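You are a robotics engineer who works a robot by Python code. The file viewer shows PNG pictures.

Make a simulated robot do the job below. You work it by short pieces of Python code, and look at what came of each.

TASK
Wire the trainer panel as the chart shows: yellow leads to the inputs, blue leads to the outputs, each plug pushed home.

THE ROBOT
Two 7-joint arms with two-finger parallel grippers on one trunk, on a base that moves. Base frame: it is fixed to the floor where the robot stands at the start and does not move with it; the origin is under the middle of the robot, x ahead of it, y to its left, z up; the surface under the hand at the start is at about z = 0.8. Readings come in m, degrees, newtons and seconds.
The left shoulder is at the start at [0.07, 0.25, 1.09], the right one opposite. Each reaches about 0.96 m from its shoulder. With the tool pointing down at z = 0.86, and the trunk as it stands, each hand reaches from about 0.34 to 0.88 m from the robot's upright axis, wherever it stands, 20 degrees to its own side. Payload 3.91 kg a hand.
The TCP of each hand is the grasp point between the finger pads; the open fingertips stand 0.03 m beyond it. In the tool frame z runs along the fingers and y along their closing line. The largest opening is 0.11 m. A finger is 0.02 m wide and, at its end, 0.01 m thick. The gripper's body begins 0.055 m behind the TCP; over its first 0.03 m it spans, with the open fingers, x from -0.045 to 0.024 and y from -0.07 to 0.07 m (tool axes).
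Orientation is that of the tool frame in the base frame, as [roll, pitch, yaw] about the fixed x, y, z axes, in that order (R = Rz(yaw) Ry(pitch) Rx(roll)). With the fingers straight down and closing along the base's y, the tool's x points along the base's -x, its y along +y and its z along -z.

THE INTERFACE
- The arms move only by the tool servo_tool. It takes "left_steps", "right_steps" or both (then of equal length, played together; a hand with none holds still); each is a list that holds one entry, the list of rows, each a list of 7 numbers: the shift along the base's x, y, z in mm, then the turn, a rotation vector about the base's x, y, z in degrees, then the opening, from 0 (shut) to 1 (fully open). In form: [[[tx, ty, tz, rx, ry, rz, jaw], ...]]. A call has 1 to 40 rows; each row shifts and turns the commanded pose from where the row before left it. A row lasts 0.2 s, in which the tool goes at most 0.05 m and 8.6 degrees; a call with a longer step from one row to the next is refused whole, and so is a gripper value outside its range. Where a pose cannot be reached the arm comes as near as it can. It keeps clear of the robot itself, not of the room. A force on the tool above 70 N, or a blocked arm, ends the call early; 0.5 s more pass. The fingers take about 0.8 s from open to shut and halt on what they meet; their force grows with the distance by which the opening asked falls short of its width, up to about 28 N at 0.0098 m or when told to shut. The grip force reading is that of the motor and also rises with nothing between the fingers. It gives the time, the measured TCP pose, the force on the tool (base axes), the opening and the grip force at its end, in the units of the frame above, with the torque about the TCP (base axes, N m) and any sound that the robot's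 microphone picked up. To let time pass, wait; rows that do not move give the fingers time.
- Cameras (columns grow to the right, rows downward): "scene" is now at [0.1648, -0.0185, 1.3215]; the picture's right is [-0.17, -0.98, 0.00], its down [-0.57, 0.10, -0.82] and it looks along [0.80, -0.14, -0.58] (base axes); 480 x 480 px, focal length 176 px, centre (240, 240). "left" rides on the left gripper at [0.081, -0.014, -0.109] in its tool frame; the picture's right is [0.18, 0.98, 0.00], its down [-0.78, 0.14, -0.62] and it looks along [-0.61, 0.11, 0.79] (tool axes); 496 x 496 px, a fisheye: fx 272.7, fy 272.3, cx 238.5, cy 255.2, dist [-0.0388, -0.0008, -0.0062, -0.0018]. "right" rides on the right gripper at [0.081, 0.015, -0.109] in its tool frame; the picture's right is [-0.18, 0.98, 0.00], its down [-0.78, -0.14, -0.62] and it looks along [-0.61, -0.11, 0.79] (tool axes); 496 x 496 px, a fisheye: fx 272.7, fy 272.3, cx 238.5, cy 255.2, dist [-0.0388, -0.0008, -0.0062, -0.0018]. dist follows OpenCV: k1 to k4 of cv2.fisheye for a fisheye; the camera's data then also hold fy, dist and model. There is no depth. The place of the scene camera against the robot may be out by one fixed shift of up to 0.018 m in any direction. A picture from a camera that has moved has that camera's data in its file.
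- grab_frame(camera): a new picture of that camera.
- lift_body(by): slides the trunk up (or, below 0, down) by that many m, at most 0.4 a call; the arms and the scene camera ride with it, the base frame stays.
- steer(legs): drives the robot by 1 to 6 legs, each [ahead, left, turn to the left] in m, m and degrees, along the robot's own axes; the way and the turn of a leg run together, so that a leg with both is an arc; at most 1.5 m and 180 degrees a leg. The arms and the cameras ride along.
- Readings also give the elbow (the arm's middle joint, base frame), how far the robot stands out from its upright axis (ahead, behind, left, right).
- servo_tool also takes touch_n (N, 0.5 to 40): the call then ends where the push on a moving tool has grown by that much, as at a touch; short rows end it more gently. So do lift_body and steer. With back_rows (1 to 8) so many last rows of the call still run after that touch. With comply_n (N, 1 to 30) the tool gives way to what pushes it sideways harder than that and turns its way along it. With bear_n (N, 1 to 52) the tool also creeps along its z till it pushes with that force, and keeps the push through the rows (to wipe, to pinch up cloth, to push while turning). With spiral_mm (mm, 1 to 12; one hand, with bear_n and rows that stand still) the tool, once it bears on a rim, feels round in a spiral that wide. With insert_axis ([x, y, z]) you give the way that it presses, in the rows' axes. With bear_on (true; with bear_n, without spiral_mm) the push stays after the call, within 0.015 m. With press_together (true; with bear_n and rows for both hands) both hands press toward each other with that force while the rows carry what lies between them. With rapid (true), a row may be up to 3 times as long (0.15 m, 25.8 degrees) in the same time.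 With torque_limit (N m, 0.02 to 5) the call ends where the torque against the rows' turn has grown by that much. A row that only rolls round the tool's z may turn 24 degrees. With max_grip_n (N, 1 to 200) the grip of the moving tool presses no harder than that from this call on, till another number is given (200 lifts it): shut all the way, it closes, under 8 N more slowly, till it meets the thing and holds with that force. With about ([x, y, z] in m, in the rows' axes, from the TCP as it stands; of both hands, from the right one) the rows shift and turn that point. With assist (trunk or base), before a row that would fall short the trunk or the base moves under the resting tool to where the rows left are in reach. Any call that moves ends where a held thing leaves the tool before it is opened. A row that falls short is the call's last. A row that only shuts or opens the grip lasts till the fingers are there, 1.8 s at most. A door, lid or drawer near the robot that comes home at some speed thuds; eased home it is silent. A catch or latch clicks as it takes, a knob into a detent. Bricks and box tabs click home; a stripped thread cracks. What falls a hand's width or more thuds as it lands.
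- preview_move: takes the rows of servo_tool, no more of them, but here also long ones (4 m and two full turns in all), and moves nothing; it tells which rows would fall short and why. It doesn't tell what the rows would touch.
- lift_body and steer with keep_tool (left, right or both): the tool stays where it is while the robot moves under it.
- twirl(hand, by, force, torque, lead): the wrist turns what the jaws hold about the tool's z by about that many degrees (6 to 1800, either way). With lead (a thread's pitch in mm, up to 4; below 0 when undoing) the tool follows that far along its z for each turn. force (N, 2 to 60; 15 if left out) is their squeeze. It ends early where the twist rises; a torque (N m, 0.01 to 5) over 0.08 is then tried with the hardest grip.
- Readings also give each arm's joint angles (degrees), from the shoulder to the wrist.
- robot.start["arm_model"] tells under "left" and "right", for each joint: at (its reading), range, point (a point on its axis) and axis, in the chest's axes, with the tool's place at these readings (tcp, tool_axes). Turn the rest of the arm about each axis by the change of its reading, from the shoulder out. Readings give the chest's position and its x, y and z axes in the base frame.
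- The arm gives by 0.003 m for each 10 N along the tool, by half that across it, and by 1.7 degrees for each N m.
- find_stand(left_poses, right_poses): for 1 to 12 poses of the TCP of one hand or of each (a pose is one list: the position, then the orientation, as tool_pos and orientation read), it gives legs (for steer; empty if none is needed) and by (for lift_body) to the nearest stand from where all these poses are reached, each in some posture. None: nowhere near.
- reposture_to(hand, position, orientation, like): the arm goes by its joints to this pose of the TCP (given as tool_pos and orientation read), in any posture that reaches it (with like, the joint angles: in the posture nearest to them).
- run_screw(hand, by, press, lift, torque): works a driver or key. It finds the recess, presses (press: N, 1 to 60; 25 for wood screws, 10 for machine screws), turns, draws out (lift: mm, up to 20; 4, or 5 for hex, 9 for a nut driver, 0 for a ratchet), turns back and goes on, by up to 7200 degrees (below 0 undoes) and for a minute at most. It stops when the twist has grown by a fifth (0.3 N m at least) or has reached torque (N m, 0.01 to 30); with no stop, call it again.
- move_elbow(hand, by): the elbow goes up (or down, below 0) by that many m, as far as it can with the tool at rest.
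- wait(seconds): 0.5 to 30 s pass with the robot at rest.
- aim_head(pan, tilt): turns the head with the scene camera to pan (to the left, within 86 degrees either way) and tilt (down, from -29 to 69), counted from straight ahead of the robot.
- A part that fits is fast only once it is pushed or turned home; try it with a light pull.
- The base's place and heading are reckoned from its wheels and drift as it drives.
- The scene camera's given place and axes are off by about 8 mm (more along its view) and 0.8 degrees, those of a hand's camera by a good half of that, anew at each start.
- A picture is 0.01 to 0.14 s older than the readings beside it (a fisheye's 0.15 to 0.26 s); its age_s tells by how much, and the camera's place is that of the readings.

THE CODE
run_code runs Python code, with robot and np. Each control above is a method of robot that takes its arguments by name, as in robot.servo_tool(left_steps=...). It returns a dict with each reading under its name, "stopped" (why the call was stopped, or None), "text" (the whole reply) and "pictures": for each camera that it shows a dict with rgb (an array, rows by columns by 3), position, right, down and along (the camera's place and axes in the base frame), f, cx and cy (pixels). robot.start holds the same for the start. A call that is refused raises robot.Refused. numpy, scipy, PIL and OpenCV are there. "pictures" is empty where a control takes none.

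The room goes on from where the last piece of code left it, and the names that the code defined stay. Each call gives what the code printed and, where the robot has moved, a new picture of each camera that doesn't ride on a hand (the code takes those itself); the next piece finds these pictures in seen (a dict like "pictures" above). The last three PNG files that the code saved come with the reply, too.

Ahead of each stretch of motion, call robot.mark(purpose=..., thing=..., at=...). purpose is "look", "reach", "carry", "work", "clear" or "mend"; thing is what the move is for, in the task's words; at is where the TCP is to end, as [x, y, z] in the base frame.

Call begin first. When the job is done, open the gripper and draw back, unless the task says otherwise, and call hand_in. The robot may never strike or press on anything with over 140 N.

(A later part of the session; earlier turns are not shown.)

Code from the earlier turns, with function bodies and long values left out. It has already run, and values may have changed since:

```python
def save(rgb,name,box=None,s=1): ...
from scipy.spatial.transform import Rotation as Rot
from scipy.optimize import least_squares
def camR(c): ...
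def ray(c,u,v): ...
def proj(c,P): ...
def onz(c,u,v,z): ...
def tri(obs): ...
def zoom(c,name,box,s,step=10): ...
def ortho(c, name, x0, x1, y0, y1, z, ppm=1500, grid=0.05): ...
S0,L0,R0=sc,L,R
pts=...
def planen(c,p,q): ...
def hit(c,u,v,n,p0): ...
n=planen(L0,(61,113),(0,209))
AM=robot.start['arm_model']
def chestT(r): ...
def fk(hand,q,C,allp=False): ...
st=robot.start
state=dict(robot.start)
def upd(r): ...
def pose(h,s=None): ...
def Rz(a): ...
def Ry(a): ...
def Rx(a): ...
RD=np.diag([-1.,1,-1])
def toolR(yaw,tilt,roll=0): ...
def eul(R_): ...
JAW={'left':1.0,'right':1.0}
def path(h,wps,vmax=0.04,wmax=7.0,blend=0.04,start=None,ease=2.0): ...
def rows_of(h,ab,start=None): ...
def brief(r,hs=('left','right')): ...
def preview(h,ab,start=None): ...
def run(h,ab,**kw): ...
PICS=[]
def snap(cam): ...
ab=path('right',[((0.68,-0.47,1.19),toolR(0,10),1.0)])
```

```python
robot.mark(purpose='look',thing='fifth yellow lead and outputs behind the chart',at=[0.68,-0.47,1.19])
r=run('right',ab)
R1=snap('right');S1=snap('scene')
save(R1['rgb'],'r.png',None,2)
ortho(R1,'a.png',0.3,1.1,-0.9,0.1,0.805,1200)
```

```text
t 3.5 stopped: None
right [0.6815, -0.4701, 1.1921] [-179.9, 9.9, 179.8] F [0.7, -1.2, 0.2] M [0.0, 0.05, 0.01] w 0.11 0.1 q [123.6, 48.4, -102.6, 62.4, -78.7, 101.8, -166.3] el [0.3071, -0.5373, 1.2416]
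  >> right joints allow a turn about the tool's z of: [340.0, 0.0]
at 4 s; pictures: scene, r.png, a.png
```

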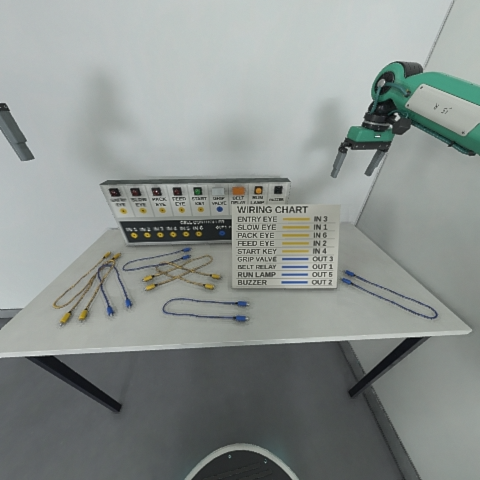

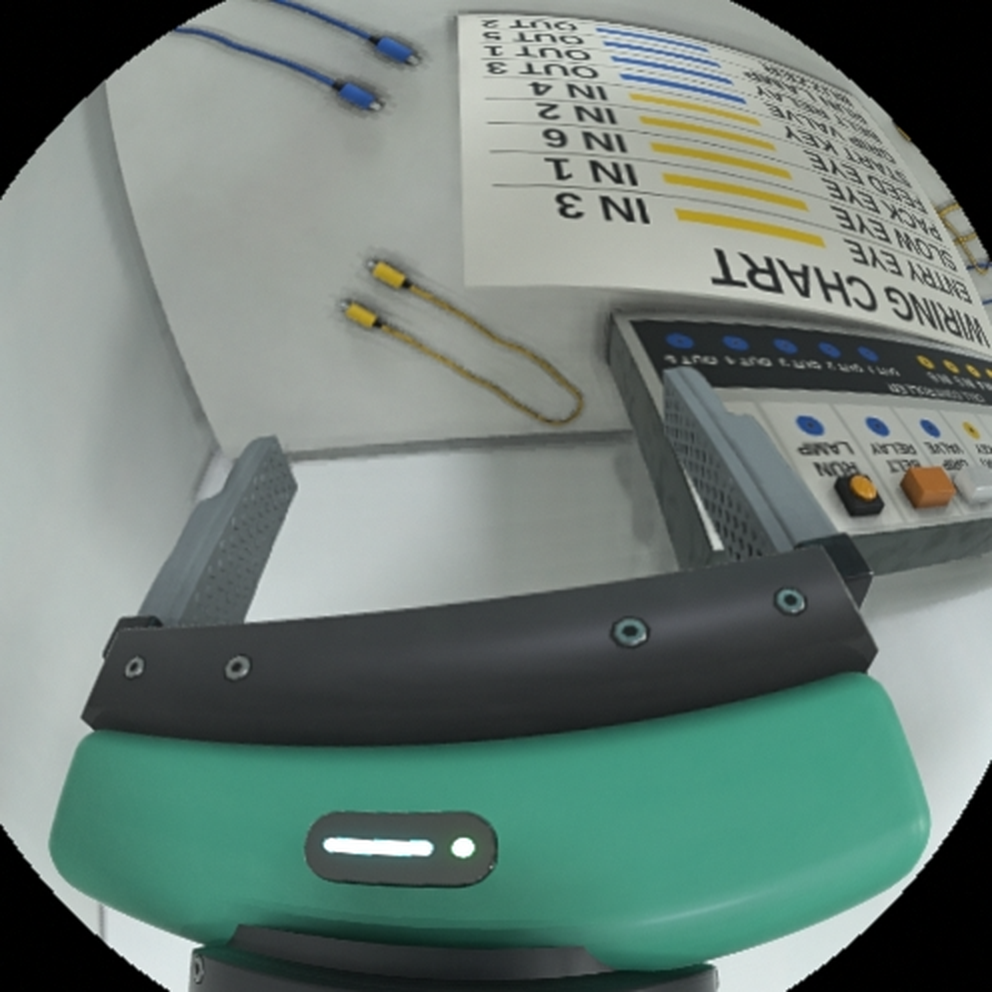

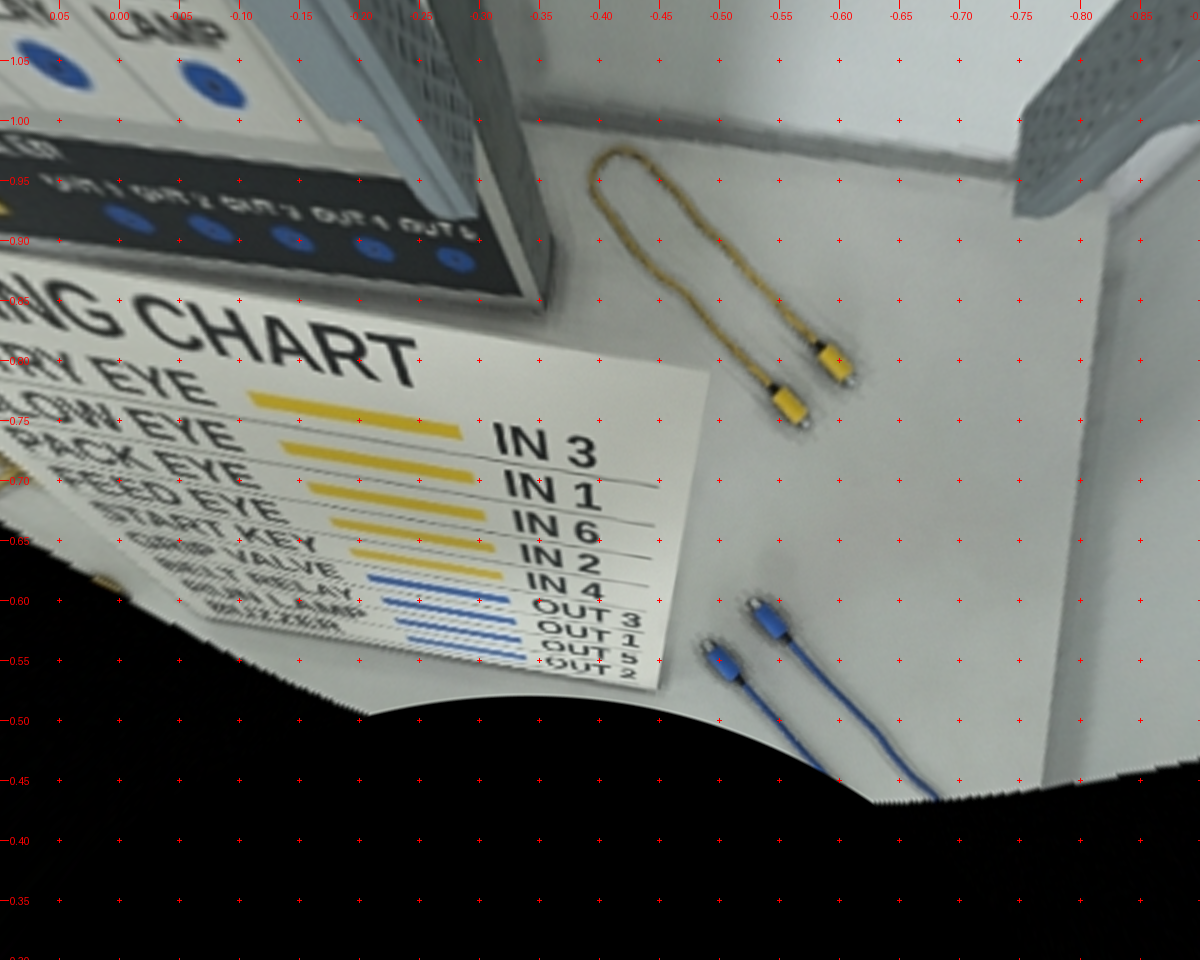

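```python
def limits(h): return np.array(AM[h]['range'],float)
def ik(h,P,R_,C,q0,wq=0.0,qref=None):
    lim=limits(h);q0=np.clip(np.array(q0,float),lim[:,0]+.01,lim[:,1]-.01);qref=q0 if qref is None else qref
    def f(q):
        p,r=fk(h,q,C);return np.r_[(p-P)*1000,np.degrees(Rot.from_matrix(r@R_.T).as_rotvec())*3,wq*(q-qref)]
    s=least_squares(f,q0,bounds=(lim[:,0],lim[:,1]),max_nfev=60)
    return s.x,np.linalg.norm(s.fun[:6])
# analytic-ish sampling: elbow swivel
def arm_solutions(h,P,R_,C,n=24):
    m=AM[h];pt=np.array(m['point']);ax=np.array(m['axis']);ax=ax/np.linalg.norm(ax,axis=1)[:,None];at=np.array(m['at']);lim=limits(h)
    Pc=C[:3,:3].T@(P-C[:3,3]);Rc=C[:3,:3].T@R_
    T0=np.array(m['tool_axes']).T;u,_,vt=np.linalg.svd(T0);T0=u@vt
    S=pt[1];E0=pt[3];W0=pt[5];Rrel=Rc@T0.T;W=Pc+Rrel@(W0-np.array(m['tcp']))
    d=np.linalg.norm(W-S);l1=np.linalg.norm(E0-S);l2=np.linalg.norm(W0-E0)
    if d>l1+l2-1e-3: return []
    q4=180-np.degrees(np.arccos((l1*l1+l2*l2-d*d)/(2*l1*l2)))
    if q4>144: return []
    R4=Rot.from_rotvec(ax[3]*np.radians(q4-at[3])).as_matrix();W1=E0+R4@(W0-E0)
    a=(W1-S)/np.linalg.norm(W1-S);b=(W-S)/d
    v=np.cross(a,b);Ra=Rot.from_rotvec(v/max(np.linalg.norm(v),1e-9)*np.arccos(np.clip(a@b,-1,1))).as_matrix()
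    def dec(Rm,a1,a2,a3):
        # Rm=R(a1,t1)R(a2,t2)R(a3,t3), a2 perpendicular to a1 and a3
        z=a1;y=a2-z*(a2@z);y/=np.linalg.norm(y);x=np.cross(y,z);B=np.array([x,y,z]).T
        be=np.arctan2(a3@x,a3@z);M=B.T@Rm@B@Rot.from_euler('y',be).as_matrix()
        out=[]
        t2=np.arccos(np.clip(M[2,2],-1,1));t1=np.arctan2(M[1,2],M[0,2]);t3=np.arctan2(M[2,1],-M[2,0])
        for s in(1,-1):
            out.append(np.degrees([t1+(0 if s>0 else np.pi),s*t2-be,t3+(0 if s>0 else np.pi)]))
        return out
    def wrap(q,l):
        c=(l[:,0]+l[:,1])/2;return (q-c+180)%360-180+c
    sols=[]
    for sw in np.linspace(0,2*np.pi,n,endpoint=False):
        Rs=Rot.from_rotvec(b*sw).as_matrix()@Ra
        E=S+Rs@(E0-S)
        for t in dec(Rs,ax[0],ax[1],ax[2]):
            qa=wrap(t+at[:3],lim[:3])
            if np.any(qa<lim[:3,0])or np.any(qa>lim[:3,1]):continue
            for tw in dec((Rs@R4).T@Rrel,ax[4],ax[5],ax[6]):
                qw=wrap(tw+at[4:],lim[4:]);q=np.r_[qa,q4,qw]
                mg=np.min(np.minimum(q-lim[:,0],lim[:,1]-q))
                if mg>0: sols.append((mg,q,C[:3,:3]@E+C[:3,3]))
    return sols
s=arm_solutions('right',*pose('right'),chestT(state),36)
for mg,q,E in s: print(round(mg),q.round(0),E.round(2),np.linalg.norm(fk('right',q,chestT(state))[0]-pose('right')[0]).round(4))
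```

```text
1 [ 107.   44.  -69.   55. -101.  114. -170.] [ 0.36 -0.51  1.18] 0.0176
1 [ 107.   44.  -69.   55.   79. -114.   10.] [ 0.36 -0.51  1.18] 0.0177
2 [106.  -6.  67.  55.  99. 113. 131.] [ 0.45 -0.23  1.21] 0.0176
2 [ 106.   -6.   67.   55.  -81. -113.  -49.] [ 0.45 -0.23  1.21] 0.0176
7 [110.  -7.  76.  55.  90. 108. 131.] [ 0.44 -0.22  1.23] 0.0176
7 [ 110.   -7.   76.   55.  -90. -108.  -49.] [ 0.44 -0.22  1.23] 0.0176
12 [115.  -8.  86.  55.  81. 103. 131.] [ 0.43 -0.22  1.26] 0.0176
12 [ 115.   -8.   86.   55.  -99. -103.  -49.] [ 0.43 -0.22  1.26] 0.0176
15 [119.  -8.  95.  55.  73.  99. 132.] [ 0.42 -0.22  1.28] 0.0176
15 [ 119.   -8.   95.   55. -107.  -99.  -48.] [ 0.42 -0.22  1.28] 0.0176
16 [123.  -7. 105.  55.  64.  94. 134.] [ 0.41 -0.22  1.31] 0.0176
16 [ 123.   -7.  105.   55. -116.  -94.  -46.] [ 0.41 -0.22  1.31] 0.0176
18 [128.  -5. 114.  55.  55.  90. 137.] [ 0.39 -0.23  1.33] 0.0176
18 [ 128.   -5.  114.   55. -125.  -90.  -43.] [ 0.39 -0.23  1.33] 0.0176
20 [132.  -3. 123.  55.  47.  86. 140.] [ 0.38 -0.25  1.35] 0.0176
20 [ 132.   -3.  123.   55. -133.  -86.  -40.] [ 0.38 -0.25  1.35] 0.0176
14 [135.  -1. 133.  55.  37.  83. 143.] [ 0.36 -0.26  1.36] 0.0176
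14 [ 135.   -1.  133.   55. -143.  -83.  -37.] [ 0.36 -0.26  1.36] 0.0177
6 [138.   3. 141.  55.  28.  80. 147.] [ 0.35 -0.28  1.38] 0.0176
6 [ 138.    3.  141.   55. -152.  -80.  -33.] [ 0.35 -0.28  1.38] 0.0177
3 [-41. 144.  35.  55. 131. -87.   3.] [ 0.3  -0.48  1.33] 0.0177
2 [ 139.   36. -145.   55.  131.  -87.    3.] [ 0.3  -0.48  1.33] 0.0177
6 [-44. 141.  46.  55. 123. -91.   6.] [ 0.3  -0.49  1.31] 0.0177
13 [ 136.   39. -134.   55.  123.  -91.    6.] [ 0.3  -0.49  1.31] 0.0177
9 [-49. 138.  58.  55. 114. -95.   8.] [ 0.31 -0.51  1.28] 0.0177
20 [ 131.   42. -122.   55.  114.  -95.    8.] [ 0.31 -0.51  1.28] 0.0177
1 [ -55.  136.   71.   55.  -75.  100. -171.] [ 0.32 -0.52  1.26] 0.0176
11 [ -55.  136.   71.   55.  105. -100.    9.] [ 0.32 -0.52  1.26] 0.0177
1 [ 125.   44. -109.   55.  -75.  100. -171.] [ 0.32 -0.52  1.26] 0.0176
15 [ 125.   44. -109.   55.  105. -100.    9.] [ 0.32 -0.52  1.26] 0.0177
2 [ -61.  135.   84.   55.  -83.  104. -170.] [ 0.33 -0.52  1.23] 0.0176
5 [ -61.  135.   84.   55.   97. -104.   10.] [ 0.33 -0.52  1.23] 0.0177
2 [ 119.   45.  -96.   55.  -83.  104. -170.] [ 0.33 -0.52  1.23] 0.0176
11 [ 119.   45.  -96.   55.   97. -104.   10.] [ 0.33 -0.52  1.23] 0.0177
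3 [ 113.   45.  -83.   55.  -92.  109. -169.] [ 0.34 -0.52  1.21] 0.0176
6 [ 113.   45.  -83.   55.   88. -109.   11.] [ 0.34 -0.52  1.21] 0.0177
at 4 s; pictures: none, as the robot has not moved
```

```python
import inspect
def _q4tab(h):
    m=AM[h];pt=np.array(m['point']);ax=np.array(m['axis'][3]);ax/=np.linalg.norm(ax)
    qs=np.linspace(8,144,200);ds=[np.linalg.norm(pt[3]+Rot.from_rotvec(ax*np.radians(q-m['at'][3])).apply(pt[5]-pt[3])-pt[1]) for q in qs]
    return np.array(ds)[::-1],qs[::-1]
Q4={h:_q4tab(h) for h in AM}
def rotm(a,t):
    K=np.array([[0,-a[2],a[1]],[a[2],0,-a[0]],[-a[1],a[0],0]]);return np.eye(3)+np.sin(t)*K+(1-np.cos(t))*K@K
def dec3(Rm,a1,a2,a3):
    z=a1;y=a2-z*(a2@z);y=y/np.linalg.norm(y);x=np.cross(y,z);B=np.array([x,y,z]).T
    be=np.arctan2(a3@x,a3@z);M=B.T@Rm@B@rotm((0,1,0),be)
    t2=np.arccos(np.clip(M[2,2],-1,1));t1=np.arctan2(M[1,2],M[0,2]);t3=np.arctan2(M[2,1],-M[2,0])
    return [np.degrees([t1,t2-be,t3]),np.degrees([t1+np.pi,-t2-be,t3+np.pi])]
def wrapq(q,l):
    c=(l[:,0]+l[:,1])/2;return (q-c+180)%360-180+c
def arm_solutions(h,P,R_,C,n=36):
    m=AM[h];pt=np.array(m['point']);ax=np.array(m['axis']);ax=ax/np.linalg.norm(ax,axis=1)[:,None];at=np.array(m['at']);lim=limits(h)
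    Pc=C[:3,:3].T@(P-C[:3,3]);Rc=C[:3,:3].T@R_
    T0=np.array(m['tool_axes']).T;u,_,vt=np.linalg.svd(T0);T0=u@vt
    S=pt[1];E0=pt[3];W0=pt[5];Rrel=Rc@T0.T;W=Pc+Rrel@(W0-np.array(m['tcp']))
    d=np.linalg.norm(W-S)
    if d>Q4[h][0][-1] or d<Q4[h][0][0]: return []
    q4=np.interp(d,*Q4[h])
    R4=rotm(ax[3],np.radians(q4-at[3]));W1=E0+R4@(W0-E0)
    a=(W1-S)/np.linalg.norm(W1-S);b=(W-S)/d
    v=np.cross(a,b);Ra=rotm(v/max(np.linalg.norm(v),1e-9),np.arccos(np.clip(a@b,-1,1)))
    sols=[]
    for sw in np.linspace(0,2*np.pi,n,endpoint=False):
        Rs=rotm(b,sw)@Ra;E=S+Rs@(E0-S)
        for t in dec3(Rs,ax[0],ax[1],ax[2]):
            qa=wrapq(t+at[:3],lim[:3])
            if np.any(qa<lim[:3,0])or np.any(qa>lim[:3,1]):continue
            for tw in dec3((Rs@R4).T@Rrel,ax[4],ax[5],ax[6]):
                qw=wrapq(tw+at[4:],lim[4:]);q=np.r_[qa,q4,qw]
                mg=np.min(np.minimum(q-lim[:,0],lim[:,1]-q))
                if mg>0: sols.append((mg,q,C[:3,:3]@E+C[:3,3]))
    return sols
def mkC(x,y,yaw,z):
    C=np.eye(4);C[:3,:3]=Rz(yaw);C[:3,3]=[x,y,z];return C
TILT=35;DG=0.022
def gp(p,yaw,tilt=None):
    R_=toolR(yaw,TILT if tilt is None else tilt);return np.array(p)-R_[:,2]*DG,R_
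plugs={'Y1a':((.885,.46,.806),-8),'Y1b':((.87,.415,.806),-20),'Y2a':((.575,.455,.806),180),'Y2b':((.575,.405,.806),180),'B1a':((.578,.33,.806),-150),'B1b':((.598,.28,.806),-150),
'B2a':((.86,.11,.806),-73),'B2b':((.81,.11,.806),-73),'Y3a':((.70,.245,.806),110),'Y3b':((.655,.225,.806),110),'Y4a':((.668,-.013,.806),-118),'Y4b':((.621,.016,.806),-118),
'B3a':((.53,-.095,.806),-103),'B3b':((.475,-.08,.806),-103),'B4a':((.59,-.545,.806),40),'B4b':((.55,-.505,.806),40),'Y5a':((.76,-.56,.806),-142),'Y5b':((.8,-.595,.806),-142),
'IN1':((.91,.35,.865),-6.5),'IN6':((.88,.05,.865),-6.5),'OUT1':((.87,-.06,.86),-6.5),'OUT5':((.845,-.29,.86),-6.5),'ENTRY':((.915,.355,.99),-6.5),'START':((.88,.03,.99),-6.5),'BUZZ':((.845,-.3,.99),-6.5)}
def table(C,items):
    for k,(P,R_) in items.items():
        line='%-6s'%k
        for h in('left','right'):
            s=[x for x in arm_solutions(h,P,R_,C) if x[1][2]<0 and x[1][0]>0]
            for sg in(1,-1):
                t=[x for x in s if x[1][5]*sg>0]
                if t:
                    b=max(t,key=lambda x:x[0]);line+=' | %s%+d m%2d j5 %4d j6 %4d j7 %4d'%(h[0],sg,b[0],*b[1][4:])
                else: line+=' | %s%+d  --                        '%(h[0],sg)
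        print(line)
items={k:gp(*v) for k,v in plugs.items()}
table(mkC(0.15,0,0,1.25),items)
```

```text
Y1a    | l+1 m17 j5  -97 j6   16 j7 -154 | l-1 m68 j5   58 j6  -44 j7    7 | r+1  --                         | r-1  --                        
Y1b    | l+1 m18 j5 -141 j6   68 j7  153 | l-1 m69 j5   65 j6  -44 j7   -4 | r+1  --                         | r-1  --                        
Y2a    | l+1 m25 j5  -82 j6   89 j7   24 | l-1 m16 j5   90 j6  -96 j7 -155 | r+1  --                         | r-1  --                        
Y2b    | l+1 m28 j5  -79 j6   86 j7   30 | l-1 m22 j5  100 j6  -86 j7 -149 | r+1  --                         | r-1  --                        
B1a    | l+1 m35 j5  -73 j6   79 j7   57 | l-1 m35 j5  106 j6  -79 j7 -122 | r+1  --                         | r-1  --                        
B1b    | l+1 m38 j5  -71 j6   76 j7   61 | l-1 m38 j5  108 j6  -76 j7 -118 | r+1  --                         | r-1  --                        
B2a    | l+1 m43 j5 -112 j6   68 j7  128 | l-1 m52 j5   99 j6  -46 j7  -48 | r+1  --                         | r-1  --                        
B2b    | l+1 m40 j5 -119 j6   73 j7  131 | l-1 m57 j5   86 j6  -48 j7  -39 | r+1  --                         | r-1  --                        
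Y3a    | l+1 m23 j5  -99 j6   91 j7   -6 | l-1 m 4 j5   56 j6 -110 j7  166 | r+1 m16 j5  -82 j6   54 j7  121 | r-1 m16 j5   97 j6  -54 j7  -58
Y3b    | l+1 m24 j5  -97 j6   89 j7    1 | l-1  --                         | r+1 m22 j5  -93 j6   55 j7  130 | r-1 m22 j5   86 j6  -55 j7  -49
Y4a    | l+1 m48 j5  -81 j6   59 j7  111 | l-1 m48 j5   98 j6  -59 j7  -68 | r+1 m18 j5  -83 j6   94 j7    8 | r-1 m 0 j5   88 j6 -100 j7 -171
Y4b    | l+1 m49 j5  -91 j6   64 j7  115 | l-1 m49 j5   88 j6  -64 j7  -64 | r+1 m16 j5  -87 j6   98 j7   15 | r-1 m 7 j5   92 j6  -98 j7 -164
B3a    | l+1 m31 j5 -132 j6   83 j7  136 | l-1 m37 j5   52 j6  -76 j7  -38 | r+1 m22 j5  -93 j6   90 j7   21 | r-1 m13 j5   92 j6  -82 j7 -158
B3b    | l+1 m28 j5 -134 j6   81 j7  140 | l-1 m28 j5   45 j6  -81 j7  -39 | r+1 m20 j5  -96 j6   94 j7   30 | r-1 m20 j5   83 j6  -94 j7 -149
B4a    | l+1  --                         | l-1  --                         | r+1  --                         | r-1  --                        
B4b    | l+1  --                         | l-1  --                         | r+1 m22 j5  -62 j6   17 j7  120 | r-1 m22 j5  117 j6  -17 j7  -59
Y5a    | l+1  --                         | l-1  --                         | r+1 m25 j5  -92 j6   89 j7  -30 | r-1 m22 j5   87 j6  -89 j7  149
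Y5b    | l+1  --                         | l-1  --                         | r+1  --                         | r-1  --                        
IN1    | l+1 m36 j5 -117 j6   34 j7 -135 | l-1 m65 j5   55 j6  -46 j7   34 | r+1  --                         | r-1  --                        
IN6    | l+1 m31 j5 -132 j6   53 j7 -102 | l-1 m43 j5   38 j6  -62 j7   65 | r+1 m26 j5 -137 j6   67 j7  -94 | r-1 m27 j5   36 j6  -71 j7   80
OUT1   | l+1 m27 j5 -130 j6   55 j7  -98 | l-1 m30 j5   38 j6  -64 j7   71 | r+1 m29 j5 -134 j6   61 j7  -89 | r-1 m42 j5   35 j6  -70 j7   79
OUT5   | l+1  --                         | l-1  --                         | r+1 m27 j5 -136 j6   47 j7  -95 | r-1 m49 j5   35 j6  -62 j7   63
ENTRY  | l+1 m31 j5 -105 j6   41 j7 -140 | l-1 m59 j5   64 j6  -54 j7   32 | r+1  --                         | r-1  --                        
START  | l+1 m38 j5 -125 j6   64 j7 -109 | l-1 m43 j5   49 j6  -70 j7   66 | r+1 m31 j5 -126 j6   74 j7  -96 | r-1 m32 j5   46 j6  -79 j7   79
BUZZ   | l+1  --                         | l-1  --                         | r+1 m38 j5 -125 j6   59 j7 -109 | r-1 m42 j5   47 j6  -72 j7   59
at 4 s; pictures: none, as the robot has not moved
```

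```python
TILT=40;DG=0.029
zoom(R1,'r.png',(200,0,496,300),4)
zoom(S1,'a.png',(220,170,480,340),5)
print('TR',tri([(S1,340,204.5),(R1,232.5,142.5)]),'BR',tri([(S1,336,287.3),(R0,104,175),(R1,229,7)]))
def chartR(cyaw,lean=0,camleft=True):
    # cyaw: direction in which the chart's back points; plate leans back 30 deg
    dn=Rz(cyaw)@np.array([-0.5,0,-0.866]);e=Rz(cyaw)@np.array([0,1.,0])*(1 if camleft else -1)
    z=dn*np.cos(np.radians(lean))-e*np.sin(np.radians(lean));x=e*np.cos(np.radians(lean))+dn*np.sin(np.radians(lean))
    return np.array([x,np.cross(z,x),z]).T
items={k:gp(*v) for k,v in plugs.items()}
for ln in(0,20):
    items['ch0_%d'%ln]=(np.array([0.715,-0.28,1.05]),chartR(-10,ln))
    items['ch1_%d'%ln]=(np.array([0.73,-0.68,1.05]),chartR(83,ln))
def table2(C,items,sg=-1):
    for k,(P,R_) in items.items():
        line='%-6s'%k
        for h in('left','right'):
            t=[x for x in arm_solutions(h,P,R_,C) if x[1][2]<20 and x[1][0]>0 and x[1][5]*sg>0]
            if t:
                b=max(t,key=lambda x:x[0]);line+=' | %s m%2d %-42s %-20s'%(h[0],b[0],b[1].round(0).astype(int),b[2].round(2))
            else: line+=' | %s %-67s'%(h[0],'--')
        print(line)
for C in(mkC(0.18,-0.08,-7,1.25),mkC(0.18,-0.08,-7,1.15)):
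    table2(C,items);print()
```

```text
| l m36 [  67   70 -103   93  115  -78 -130]       [0.46 0.51 1.19]     | r --                                                                 
B2a    | l m63 [ 43  49 -60  80  96 -50 -55]              [0.51 0.42 1.06]     | r --                                                                 
B2b    | l m53 [ 24  45 -33  90  80 -61 -51]              [0.44 0.42 0.99]     | r --                                                                 
Y3a    | l m 3 [  16  -12   13   95  -58 -111   87]       [0.39 0.07 0.88]     | r --                                                                 
Y3b    | l m 4 [  11  -19   15  103  -64 -109   85]       [0.35 0.03 0.88]     | r m 5 [ 57 -18 -91  53  93 -53 -57]              [ 0.55 -0.23  1.05] 
Y4a    | l m46 [ 42  45 -66  98  95 -67 -74]              [0.51 0.4  1.04]     | r --                                                                 
Y4b    | l m38 [ 26  47 -50 106  87 -73 -73]              [0.45 0.42 1.  ]     | r --                                                                 
B3a    | l m23 [  2  25 -35 121  54 -81 -50]              [0.33 0.32 0.89]     | r m10 [  73  -10 -117   88   87 -104 -160]       [ 0.59 -0.29  1.13] 
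B3b    | l m16 [  3  37 -45 128  53 -70 -42]              [0.33 0.38 0.92]     | r m 8 [  73  -14 -120   92   91 -101 -152]       [ 0.59 -0.27  1.13] 
B4a    | l --                                                                  | r m36 [ 47  84 -90 108 108 -17 -50]              [ 0.21 -0.73  1.21] 
B4b    | l --                                                                  | r m20 [  77   85 -126  116   82   -9  -24]       [ 0.21 -0.74  1.23] 
Y5a    | l --                                                                  | r m13 [  81   22 -131   46  101  -91  158]       [ 0.57 -0.51  1.18] 
Y5b    | l --                                                                  | r m13 [  73   12 -130   16  102  -94  140]       [ 0.58 -0.45  1.13] 
IN1    | l m55 [ 56  69 -79  89  54 -34  37]              [0.45 0.51 1.17]     | r --                                                                 
IN6    | l m43 [ 43  39 -59 101  23 -69  57]              [0.53 0.37 1.02]     | r m 8 [ 64 -15 -88  57  24 -73  80]              [ 0.57 -0.26  1.08] 
OUT1   | l m47 [ 66  30 -92  96  28 -68  81]              [0.62 0.3  1.11]     | r m25 [ 63   2 -88  76  24 -75  81]              [ 0.57 -0.38  1.07] 
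OUT5   | l m21 [ 64  -2 -89  71  25 -75  82]              [0.63 0.09 1.08]     | r m47 [ 66  33 -91  97  28 -66  78]              [ 0.5  -0.57  1.11] 
ENTRY  | l m49 [ 79  75 -90  95  66 -43  31]              [0.44 0.52 1.23]     | r --                                                                 
START  | l m36 [ 66  43 -73 108  38 -76  65]              [0.59 0.38 1.13]     | r m13 [ 81  -9 -94  69  43 -79  85]              [ 0.61 -0.3   1.19] 
BUZZ   | l m21 [ 77  -1 -87  78  37 -83  82]              [0.66 0.08 1.16]     | r m39 [ 78  37 -88 105  41 -74  74]              [ 0.51 -0.6   1.18] 
ch0_0  | l m15 [ 90  -8 -98  55 121 -99 -30]              [0.66 0.04 1.25]     | r m24 [ 102   26 -115   85  128  -90  143]       [ 0.55 -0.54  1.32] 
ch1_0  | l --                                                                  | r m22 [ 101   58 -112   88   70  -93   29]       [ 0.39 -0.69  1.29] 
ch0_20 | l m25 [ 85   3 -89  66 121 -85 -26]              [0.67 0.11 1.22]     | r m16 [ 107   16 -124   81  126  -98  141]       [ 0.58 -0.47  1.35] 
ch1_20 | l --                                                                  | r m32 [ 89  68 -96 100  53 -82  31]              [ 0.33 -0.72  1.25] 

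Y1a    | l m59 [ 33  77 -48  85  76 -36   6]              [0.39 0.53 1.07]     | r --                                                                 
Y1b    | l m55 [ 33  78 -49  88  86 -35  -8]              [0.39 0.54 1.07]     | r --                                                                 
Y2a    | l m 9 [  68   83  -93   93   98 -104 -163]       [0.39 0.54 1.12]     | r --                                                                 
Y2b    | l m14 [  86   80 -113   98  102 -100 -156]       [0.41 0.54 1.14]     | r --                                                                 
B1a    | l m27 [  91   81 -119  101  118  -87 -130]       [0.4  0.54 1.14]     | r --                                                                 
B1b    | l m24 [  64   77  -87  102  115  -90 -122]       [0.42 0.53 1.1 ]     | r --                                                                 
B2a    | l m54 [ 52  55 -62  89  97 -55 -46]              [0.51 0.45 1.01]     | r --                                                                 
B2b    | l m44 [  78   62 -102   99  111  -36  -46]       [0.51 0.48 1.11]     | r --                                                                 
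Y3a    | l m 1 [  23  -18   18  104  -72 -113   72]       [0.43 0.02 0.81]     | r m 0 [ 67 -22 -86  48  99 -60 -57]              [ 0.57 -0.21  1.01] 
Y3b    | l --                                                                  | r m 7 [ 68 -15 -91  64  97 -55 -46]              [ 0.58 -0.26  1.01] 
Y4a    | l m37 [ 51  49 -67 106 100 -70 -65]              [0.53 0.42 0.98]     | r --                                                                 
Y4b    | l m29 [ 34  51 -49 115  94 -77 -63]              [0.47 0.44 0.94]     | r --                                                                 
B3a    | l m12 [  94   39 -129  131   64  -21    4]       [0.62 0.36 1.16]     | r m10 [  92  -13 -119   96  105  -98 -158]       [ 0.61 -0.28  1.15] 
B3b    | l m 5 [  94   38 -134  139   38  -23   27]       [0.63 0.35 1.16]     | r m 8 [  87  -14 -115  101  103 -101 -149]       [ 0.61 -0.27  1.12] 
B4a    | l --                                                                  | r m27 [ 26  93 -57 117 105 -25 -40]              [ 0.18 -0.74  1.16] 
B4b    | l --                                                                  | r m18 [ 23  96 -60 126  92 -19 -27]              [ 0.17 -0.73  1.18] 
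Y5a    | l --                                                                  | r m10 [  95   25 -136   58  107  -94  161]       [ 0.56 -0.54  1.17] 
Y5b    | l --                                                                  | r m16 [  88   22 -130   39  101  -98  149]       [ 0.57 -0.51  1.13] 
IN1    | l m48 [ 74  74 -88  95  63 -41  34]              [0.44 0.52 1.12]     | r --                                                                 
IN6    | l m36 [ 52  42 -59 107  32 -78  56]              [0.56 0.38 0.97]     | r m10 [ 74 -13 -87  65  33 -81  80]              [ 0.6  -0.28  1.04] 
OUT1   | l m41 [  85   31 -103  103   41  -69   86]       [0.65 0.31 1.12]     | r m26 [ 73   4 -87  83  33 -82  81]              [ 0.59 -0.39  1.03] 
OUT5   | l m23 [ 74   0 -88  78  34 -82  82]              [0.66 0.09 1.04]     | r m40 [ 75  35 -90 103  38 -72  76]              [ 0.51 -0.59  1.07] 
ENTRY  | l m47 [ 52  71 -42  97  66 -66  21]              [0.44 0.51 1.07]     | r --                                                                 
START  | l m34 [ 108   43 -112  109   59  -63   78]       [0.6  0.38 1.24]     | r m13 [ 91  -9 -90  71  52 -83  82]              [ 0.61 -0.3   1.16] 
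BUZZ   | l m22 [ 93  -1 -92  80  53 -83  84]              [0.67 0.08 1.17]     | r m37 [ 106   35 -109  107   59  -66   81]       [ 0.51 -0.59  1.24] 
ch0_0  | l m13 [ 104   -8 -105   54  136 -101  -32]       [0.65 0.04 1.24]     | r m22 [ 117   24 -123   84  141  -93  139]       [ 0.53 -0.52  1.31] 
ch1_0  | l --                                                                  | r m17 [ 123   54 -130   87   82  -93   26]       [ 0.39 -0.68  1.27] 
ch0_20 | l m25 [ 94   3 -88  66 128 -89 -23]              [0.67 0.11 1.18]     | r m14 [ 121   13 -131   81  138 -101  136]       [ 0.55 -0.45  1.34] 
ch1_20 | l --                                                                  | r m25 [103  68 -99 100  60 -90  25]              [ 0.33 -0.72  1.19]
at 4 s; pictures: r.png, a.png
```

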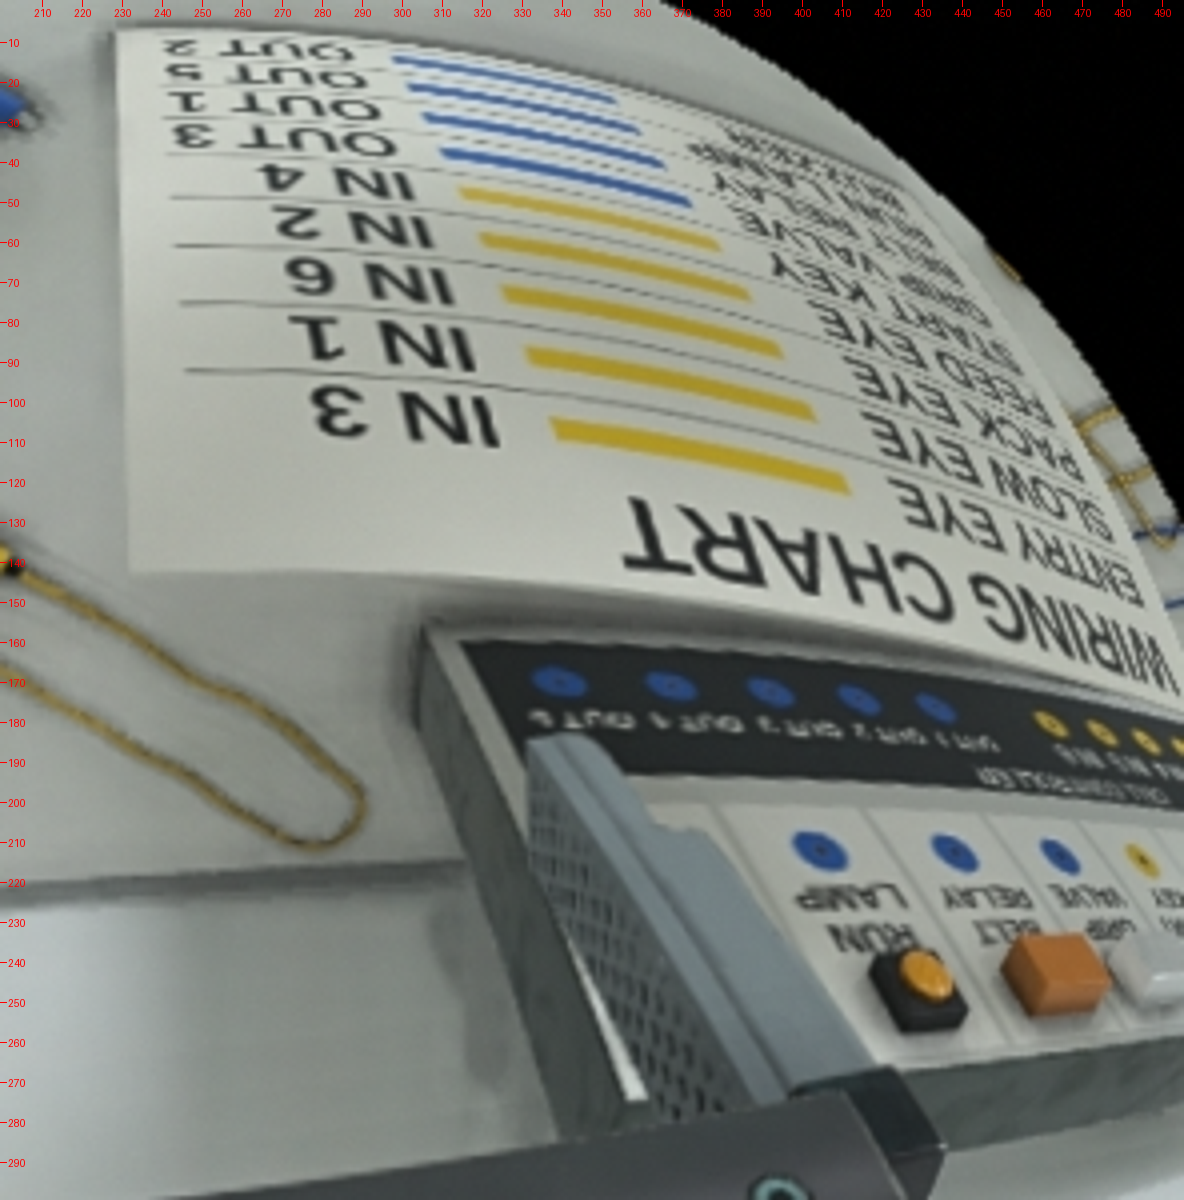

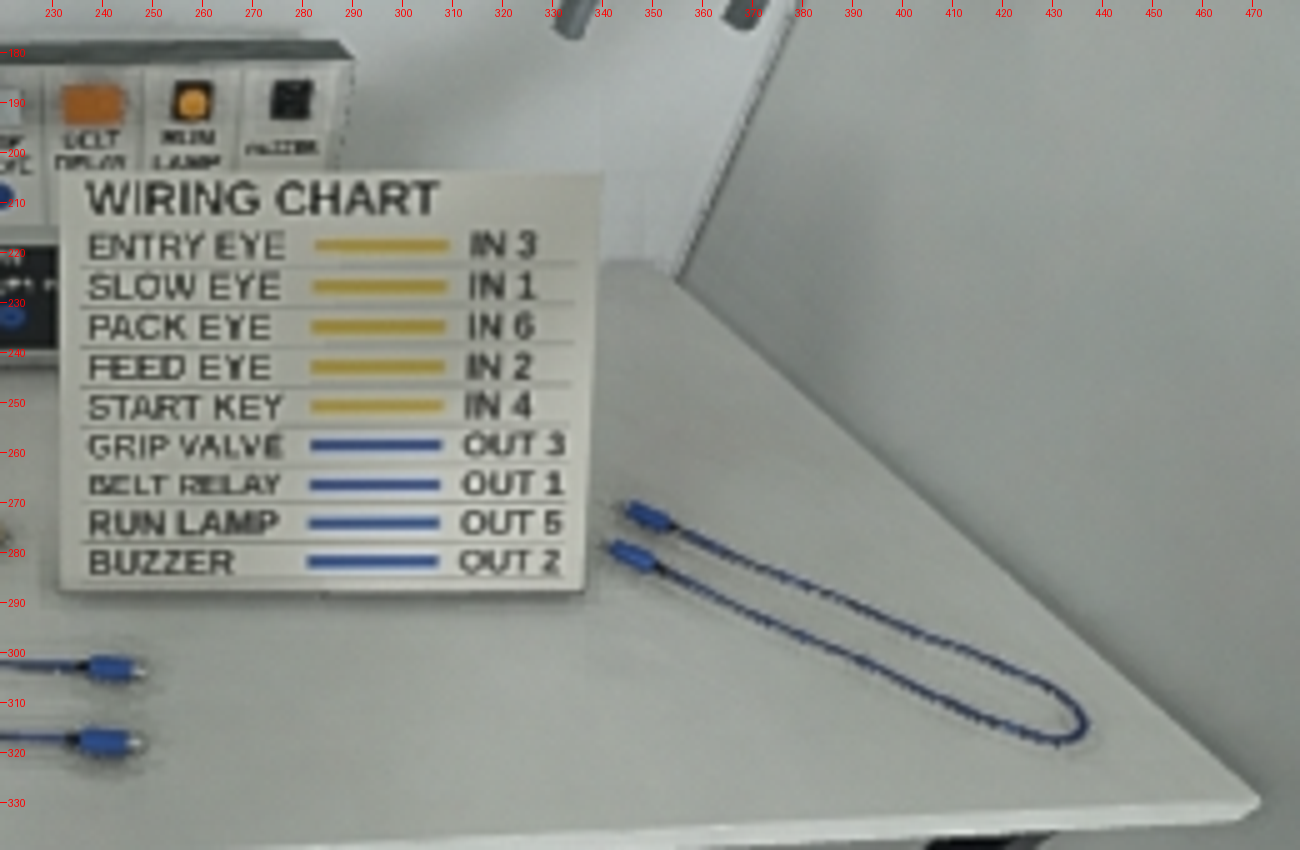

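```python
print('TR',tri([(S1,340,204.5),(R1,232.5,142.5)]),'BR',tri([(S1,336,287.3),(R0,104,175),(R1,229,7)]))
items={k:gp(*v) for k,v in plugs.items()}
items['IN4']=gp((.893,.172,.865),-6.5);items['PACK']=gp((.895,.19,.99),-6.5)
for ln in(0,20):
    items['ch0_%d'%ln]=(np.array([0.715,-0.28,1.05]),chartR(-10,ln))
    items['ch1_%d'%ln]=(np.array([0.73,-0.68,1.05]),chartR(83,ln))
def table3(C,items,h,sg=-1):
    for k,(P,R_) in items.items():
        t=[x for x in arm_solutions(h,P,R_,C) if x[1][2]<20 and x[1][0]>0 and x[1][5]*sg>0]
        if t:
            b=max(t,key=lambda x:x[0]);print('%-6s %s m%2d'%(k,h[0],b[0]),b[1].round(0).astype(int),b[2].round(2),len(t))
for h in('left','right'): table3(mkC(0.19,0,0,1.25),items,h)
```

```text
TR (array([ 0.678 , -0.4711,  1.0637]), [array([0.1, 0.1]), array([0.5, 0.4])]) BR (array([ 0.5273, -0.4457,  0.8059]), [array([ 0.7, -0.5]), array([ 0.8, -1.3]), array([0.3, 0.8])])
Y1a    l m62 [ 54  61 -81  82  56 -28  29] [0.43 0.59 1.13] 14
Y1b    l m59 [ 55  61 -84  85  66 -25  12] [0.43 0.59 1.13] 13
Y2a    l m17 [  70   63 -106   90   99  -92 -154] [0.44 0.6  1.18] 6
Y2b    l m23 [  75   59 -113   93  103  -89 -148] [0.47 0.58 1.19] 6
B1a    l m34 [  62   62  -96   96  110  -81 -123] [0.44 0.59 1.15] 8
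B1b    l m37 [  67   55 -101   95  112  -78 -119] [0.48 0.57 1.15] 8
B2a    l m59 [ 62  36 -88  77 101 -39 -48] [0.55 0.47 1.1 ] 16
B2b    l m56 [ 38  35 -54  88  76 -56 -42] [0.47 0.47 1.  ] 15
Y3b    l m 0 [  10  -23   -1   95  -65 -114   94] [0.34 0.09 0.89] 2
Y4a    l m52 [ 60  29 -91  91 102 -56 -69] [0.57 0.43 1.07] 14
Y4b    l m43 [ 42  33 -69 100  86 -68 -65] [0.49 0.45 1.  ] 13
B3a    l m31 [ 15  16 -53 112  50 -79 -43] [0.37 0.34 0.88] 14
B3b    l m23 [  4  15 -49 120  43 -83 -45] [0.3  0.34 0.86] 12
IN1    l m53 [ 34  44 -39  91  38 -57  25] [0.43 0.52 1.02] 15
IN6    l m47 [ 68  25 -93  92  30 -65  77] [0.6  0.4  1.11] 16
OUT1   l m33 [ 63  11 -88  84  25 -71  76] [0.61 0.3  1.07] 16
ENTRY  l m47 [ 52  54 -51  97  50 -64  31] [0.46 0.56 1.11] 14
START  l m44 [  89   23 -103   98   46  -67   82] [0.63 0.39 1.24] 17
IN4    l m48 [ 46  35 -61  96  26 -65  50] [0.51 0.46 1.02] 17
PACK   l m40 [ 65  42 -71 103  41 -71  55] [0.54 0.51 1.13] 17
ch0_20 l m 1 [ 85 -22 -91  39 122 -89 -34] [0.62 0.08 1.22] 5
Y3a    r m21 [ 58  -2 -86  65  91 -54 -55] [ 0.6  -0.22  1.04] 13
Y3b    r m26 [ 58   4 -90  77  88 -50 -47] [ 0.6  -0.26  1.04] 15
Y4a    r m 5 [  74   -3 -112   68   92 -104 -167] [ 0.64 -0.21  1.13] 5
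Y4b    r m12 [  75   -7 -115   73   96 -101 -160] [ 0.64 -0.19  1.14] 7
B3a    r m19 [  81    3 -126  104   90  -92 -153] [ 0.65 -0.25  1.18] 6
B3b    r m18 [  76    2 -123  108   88  -96 -144] [ 0.64 -0.24  1.14] 7
B4a    r m 5 [  51   95 -101  100  158  -20 -100] [ 0.24 -0.65  1.26] 3
B4b    r m14 [  83  101 -132  109  138  -17  -85] [ 0.19 -0.65  1.24] 2
Y5a    r m16 [  72   43 -104   52   78  -97  155] [ 0.55 -0.51  1.15] 10
Y5b    r m23 [  74   32 -119   28   91  -91  141] [ 0.59 -0.45  1.15] 16
IN6    r m30 [ 63   7 -87  79  24 -79  85] [ 0.61 -0.28  1.07] 16
OUT1   r m42 [  76   21 -105   92   33  -71   96] [ 0.62 -0.38  1.15] 16
OUT5   r m39 [ 56  52 -80 105  27 -62  73] [ 0.47 -0.55  1.11] 16
START  r m33 [  88   11 -102   89   48  -78   95] [ 0.65 -0.31  1.24] 16
BUZZ   r m31 [ 67  57 -76 113  40 -72  67] [ 0.48 -0.57  1.16] 15
IN4    r m11 [ 68 -12 -94  56  31 -74  87] [ 0.62 -0.15  1.11] 12
PACK   r m10 [ 81 -13 -92  61  42 -81  86] [ 0.64 -0.14  1.19] 12
ch0_0  r m22 [ 105   46 -117   94  123  -92  141] [ 0.54 -0.53  1.32] 6
ch1_0  r m23 [  98   75 -106   86   64  -92   19] [ 0.38 -0.63  1.26] 6
ch0_20 r m17 [ 111   35 -128   93  120  -98  140] [ 0.57 -0.47  1.36] 4
ch1_20 r m35 [ 46  83 -49  97  50 -79  18] [ 0.31 -0.65  1.22] 8
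at 4 s; pictures: none, as the robot has not moved
```

```python
zoom(R1,'r.png',(0,0,240,320),4)
zoom(S1,'a.png',(300,0,480,480),2.5,20)
zoom(R0,'l.png',(0,0,160,320),4)
```

```text
at 4 s; pictures: r.png, a.png, l.png
```

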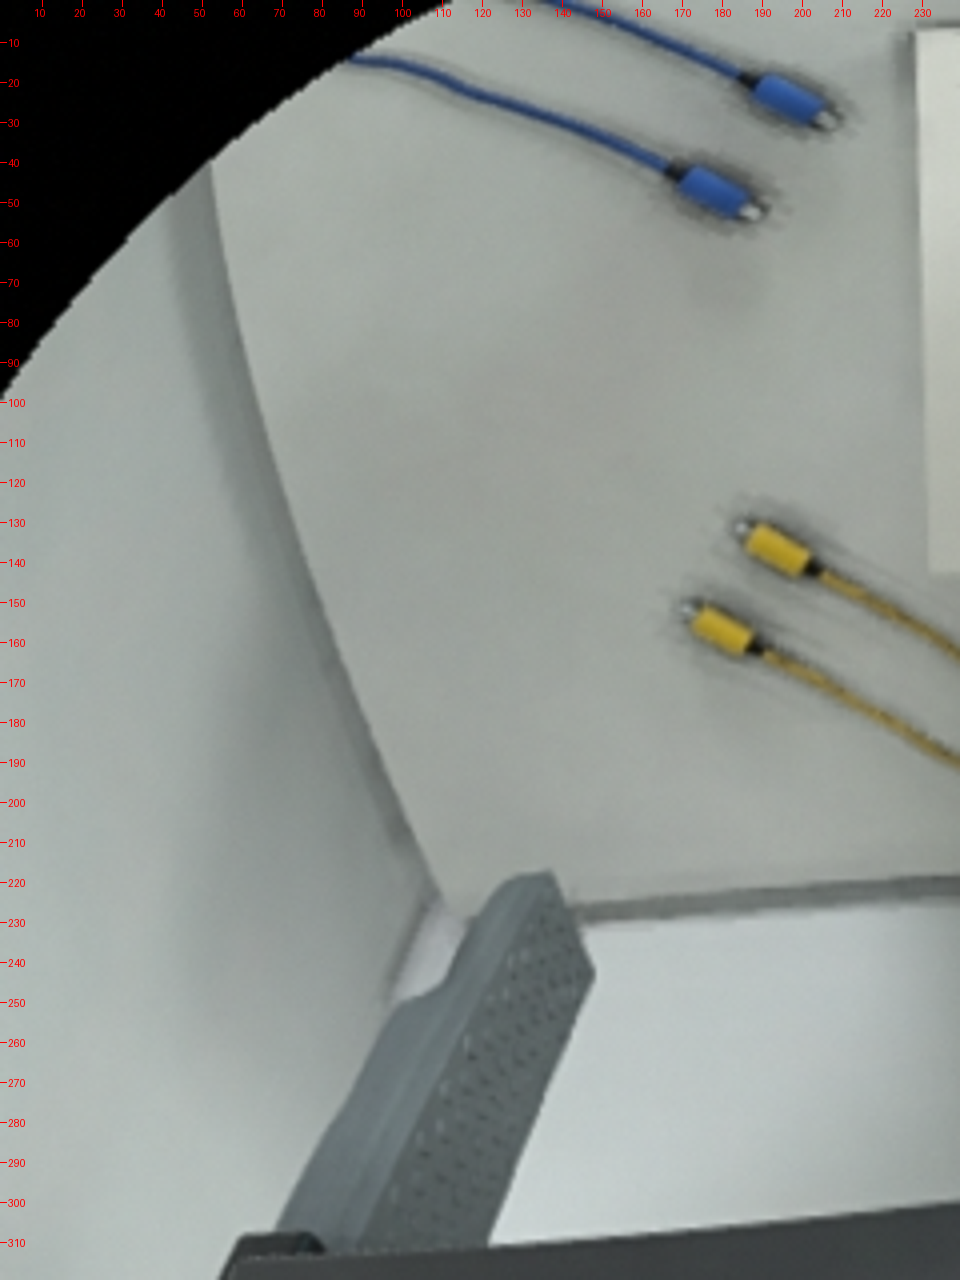

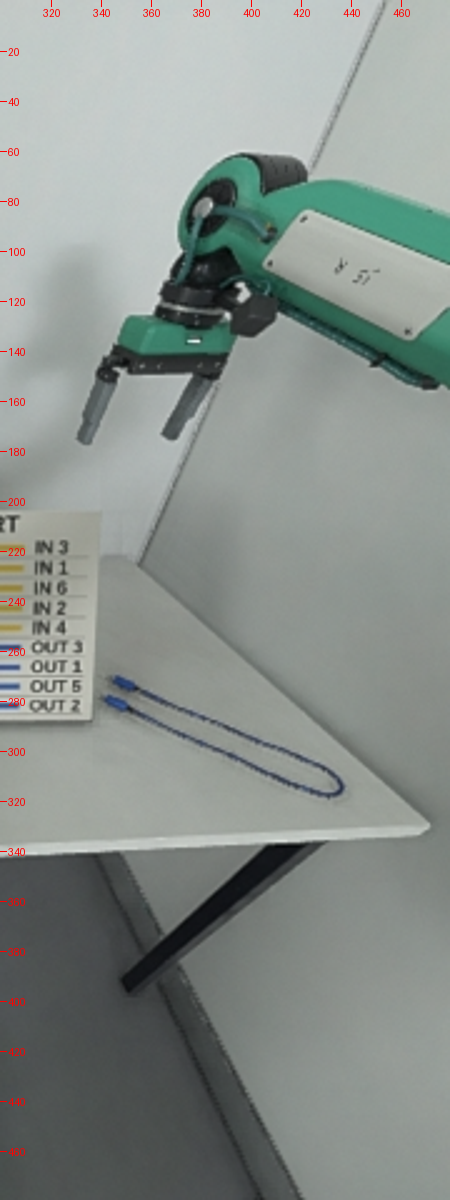

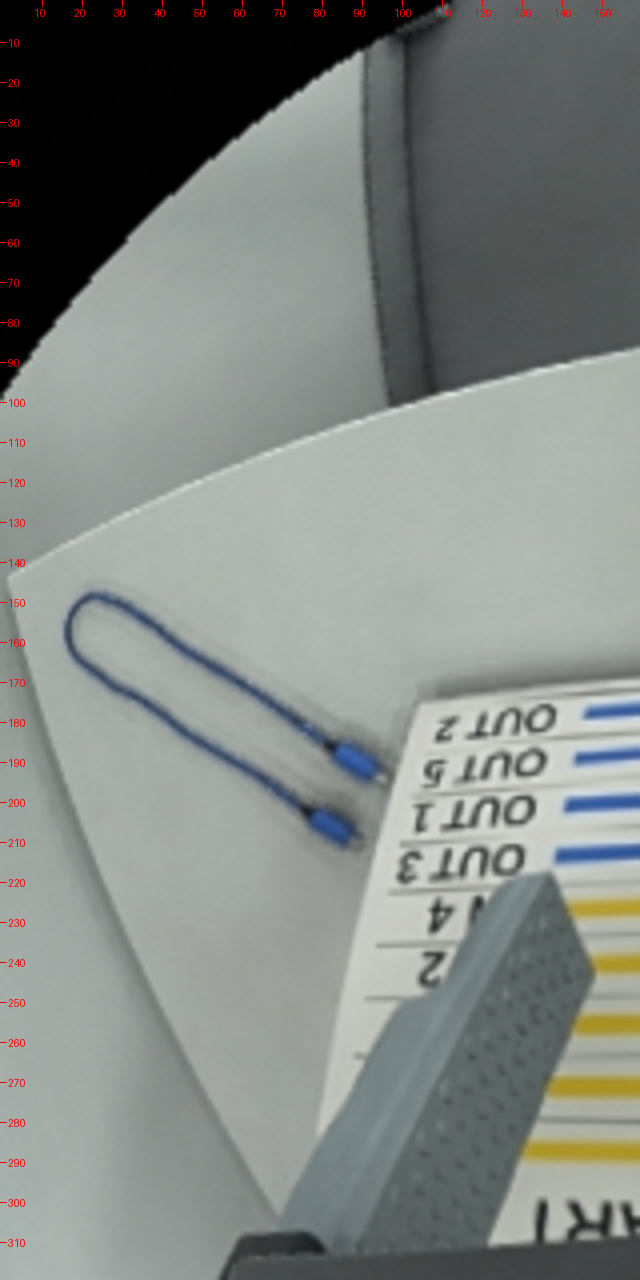

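```python
def az(c,u,v):
    d=ray(c,u,v);return np.degrees(np.arctan2(d[1],d[0]))
print([az(S1,*p) for p in[(356,225),(378,174),(424,68),(453,2)]],[az(R1,*p) for p in[(106,222),(101,235),(96,248)]])
n=planen(S1,(356,225),(453,2));print([hit(R1,*p,n,S1['position']) for p in[(106,222),(101,235),(96,248)]])
print('skirt foot',[onz(S1,*p,0) for p in[(337,341),(403,478)]],[onz(R0,*p,0) for p in[(101,12),(101.5,50),(107.5,97)]])
print('skirt top',[onz(S1,*p,0.08) for p in[(348,341),(421,478)]],[onz(R0,*p,0.08) for p in[(90.5,15),(91.5,50),(96.5,100)]])
print('table edge',[onz(R1,*p,0.8) for p in[(52,40),(65,105),(88,170),(112,228),(230,218)]],[onz(S1,*p,0.8) for p in[(471,329),(350,221.5)]],onz(R0,2,144,0.8))
print('B4',tri([(S1,349,272.7),(R0,82.5,206.3),(R1,178,47.5)]),tri([(S1,346,280.5),(R0,89,189.5),(R1,196.5,24.5)]))
print('Y5',[onz(R1,*p,0.808) for p in[(170.5,151),(180,157),(184,131),(194,137)]])
```

```text
[np.float64(-47.242203753818806), np.float64(-47.15586710138497), np.float64(-47.08421996817442), np.float64(-47.10179001075306)] [np.float64(-48.72085605743953), np.float64(-48.49254905180027), np.float64(-48.35276031777923)]
[array([ 0.8437, -0.7536,  0.9047]), array([ 0.8921, -0.8059,  0.879 ]), array([ 0.9296, -0.8463,  0.8748])]
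skirt foot [array([ 0.6487, -0.8124,  0.    ]), array([ 0.0671, -0.7422,  0.    ])] [array([-0.2329, -0.7132,  0.    ]), array([ 0.0253, -0.7484,  0.    ]), array([ 0.3072, -0.7788,  0.    ])]
skirt top [array([ 0.6066, -0.8376,  0.08  ]), array([ 0.06  , -0.7729,  0.08  ])] [array([-0.213 , -0.7375,  0.08  ]), array([ 0.0189, -0.7641,  0.08  ]), array([ 0.3034, -0.8026,  0.08  ])]
table edge [array([ 0.4427, -0.7706,  0.8   ]), array([ 0.604 , -0.7903,  0.8   ]), array([ 0.7664, -0.8067,  0.8   ]), array([ 0.9387, -0.8296,  0.8   ]), array([ 0.9772, -0.5325,  0.8   ])] [array([ 0.3177, -0.749 ,  0.8   ]), array([ 0.9685, -0.8354,  0.8   ])] [ 0.3249 -0.7523  0.8   ]
B4 (array([ 0.585 , -0.5411,  0.8064]), [array([ 0.4, -0.4]), array([ 0.3, -1.2]), array([0.5, 0.9])]) (array([ 0.5497, -0.5022,  0.8059]), [array([ 0.5, -0.3]), array([ 0.2, -0.9]), array([0.6, 0.8])])
Y5 [array([ 0.7784, -0.6091,  0.808 ]), array([ 0.7962, -0.5949,  0.808 ]), array([ 0.7444, -0.5719,  0.808 ]), array([ 0.7612, -0.5571,  0.808 ])]
at 4 s; pictures: none, as the robot has not moved
```

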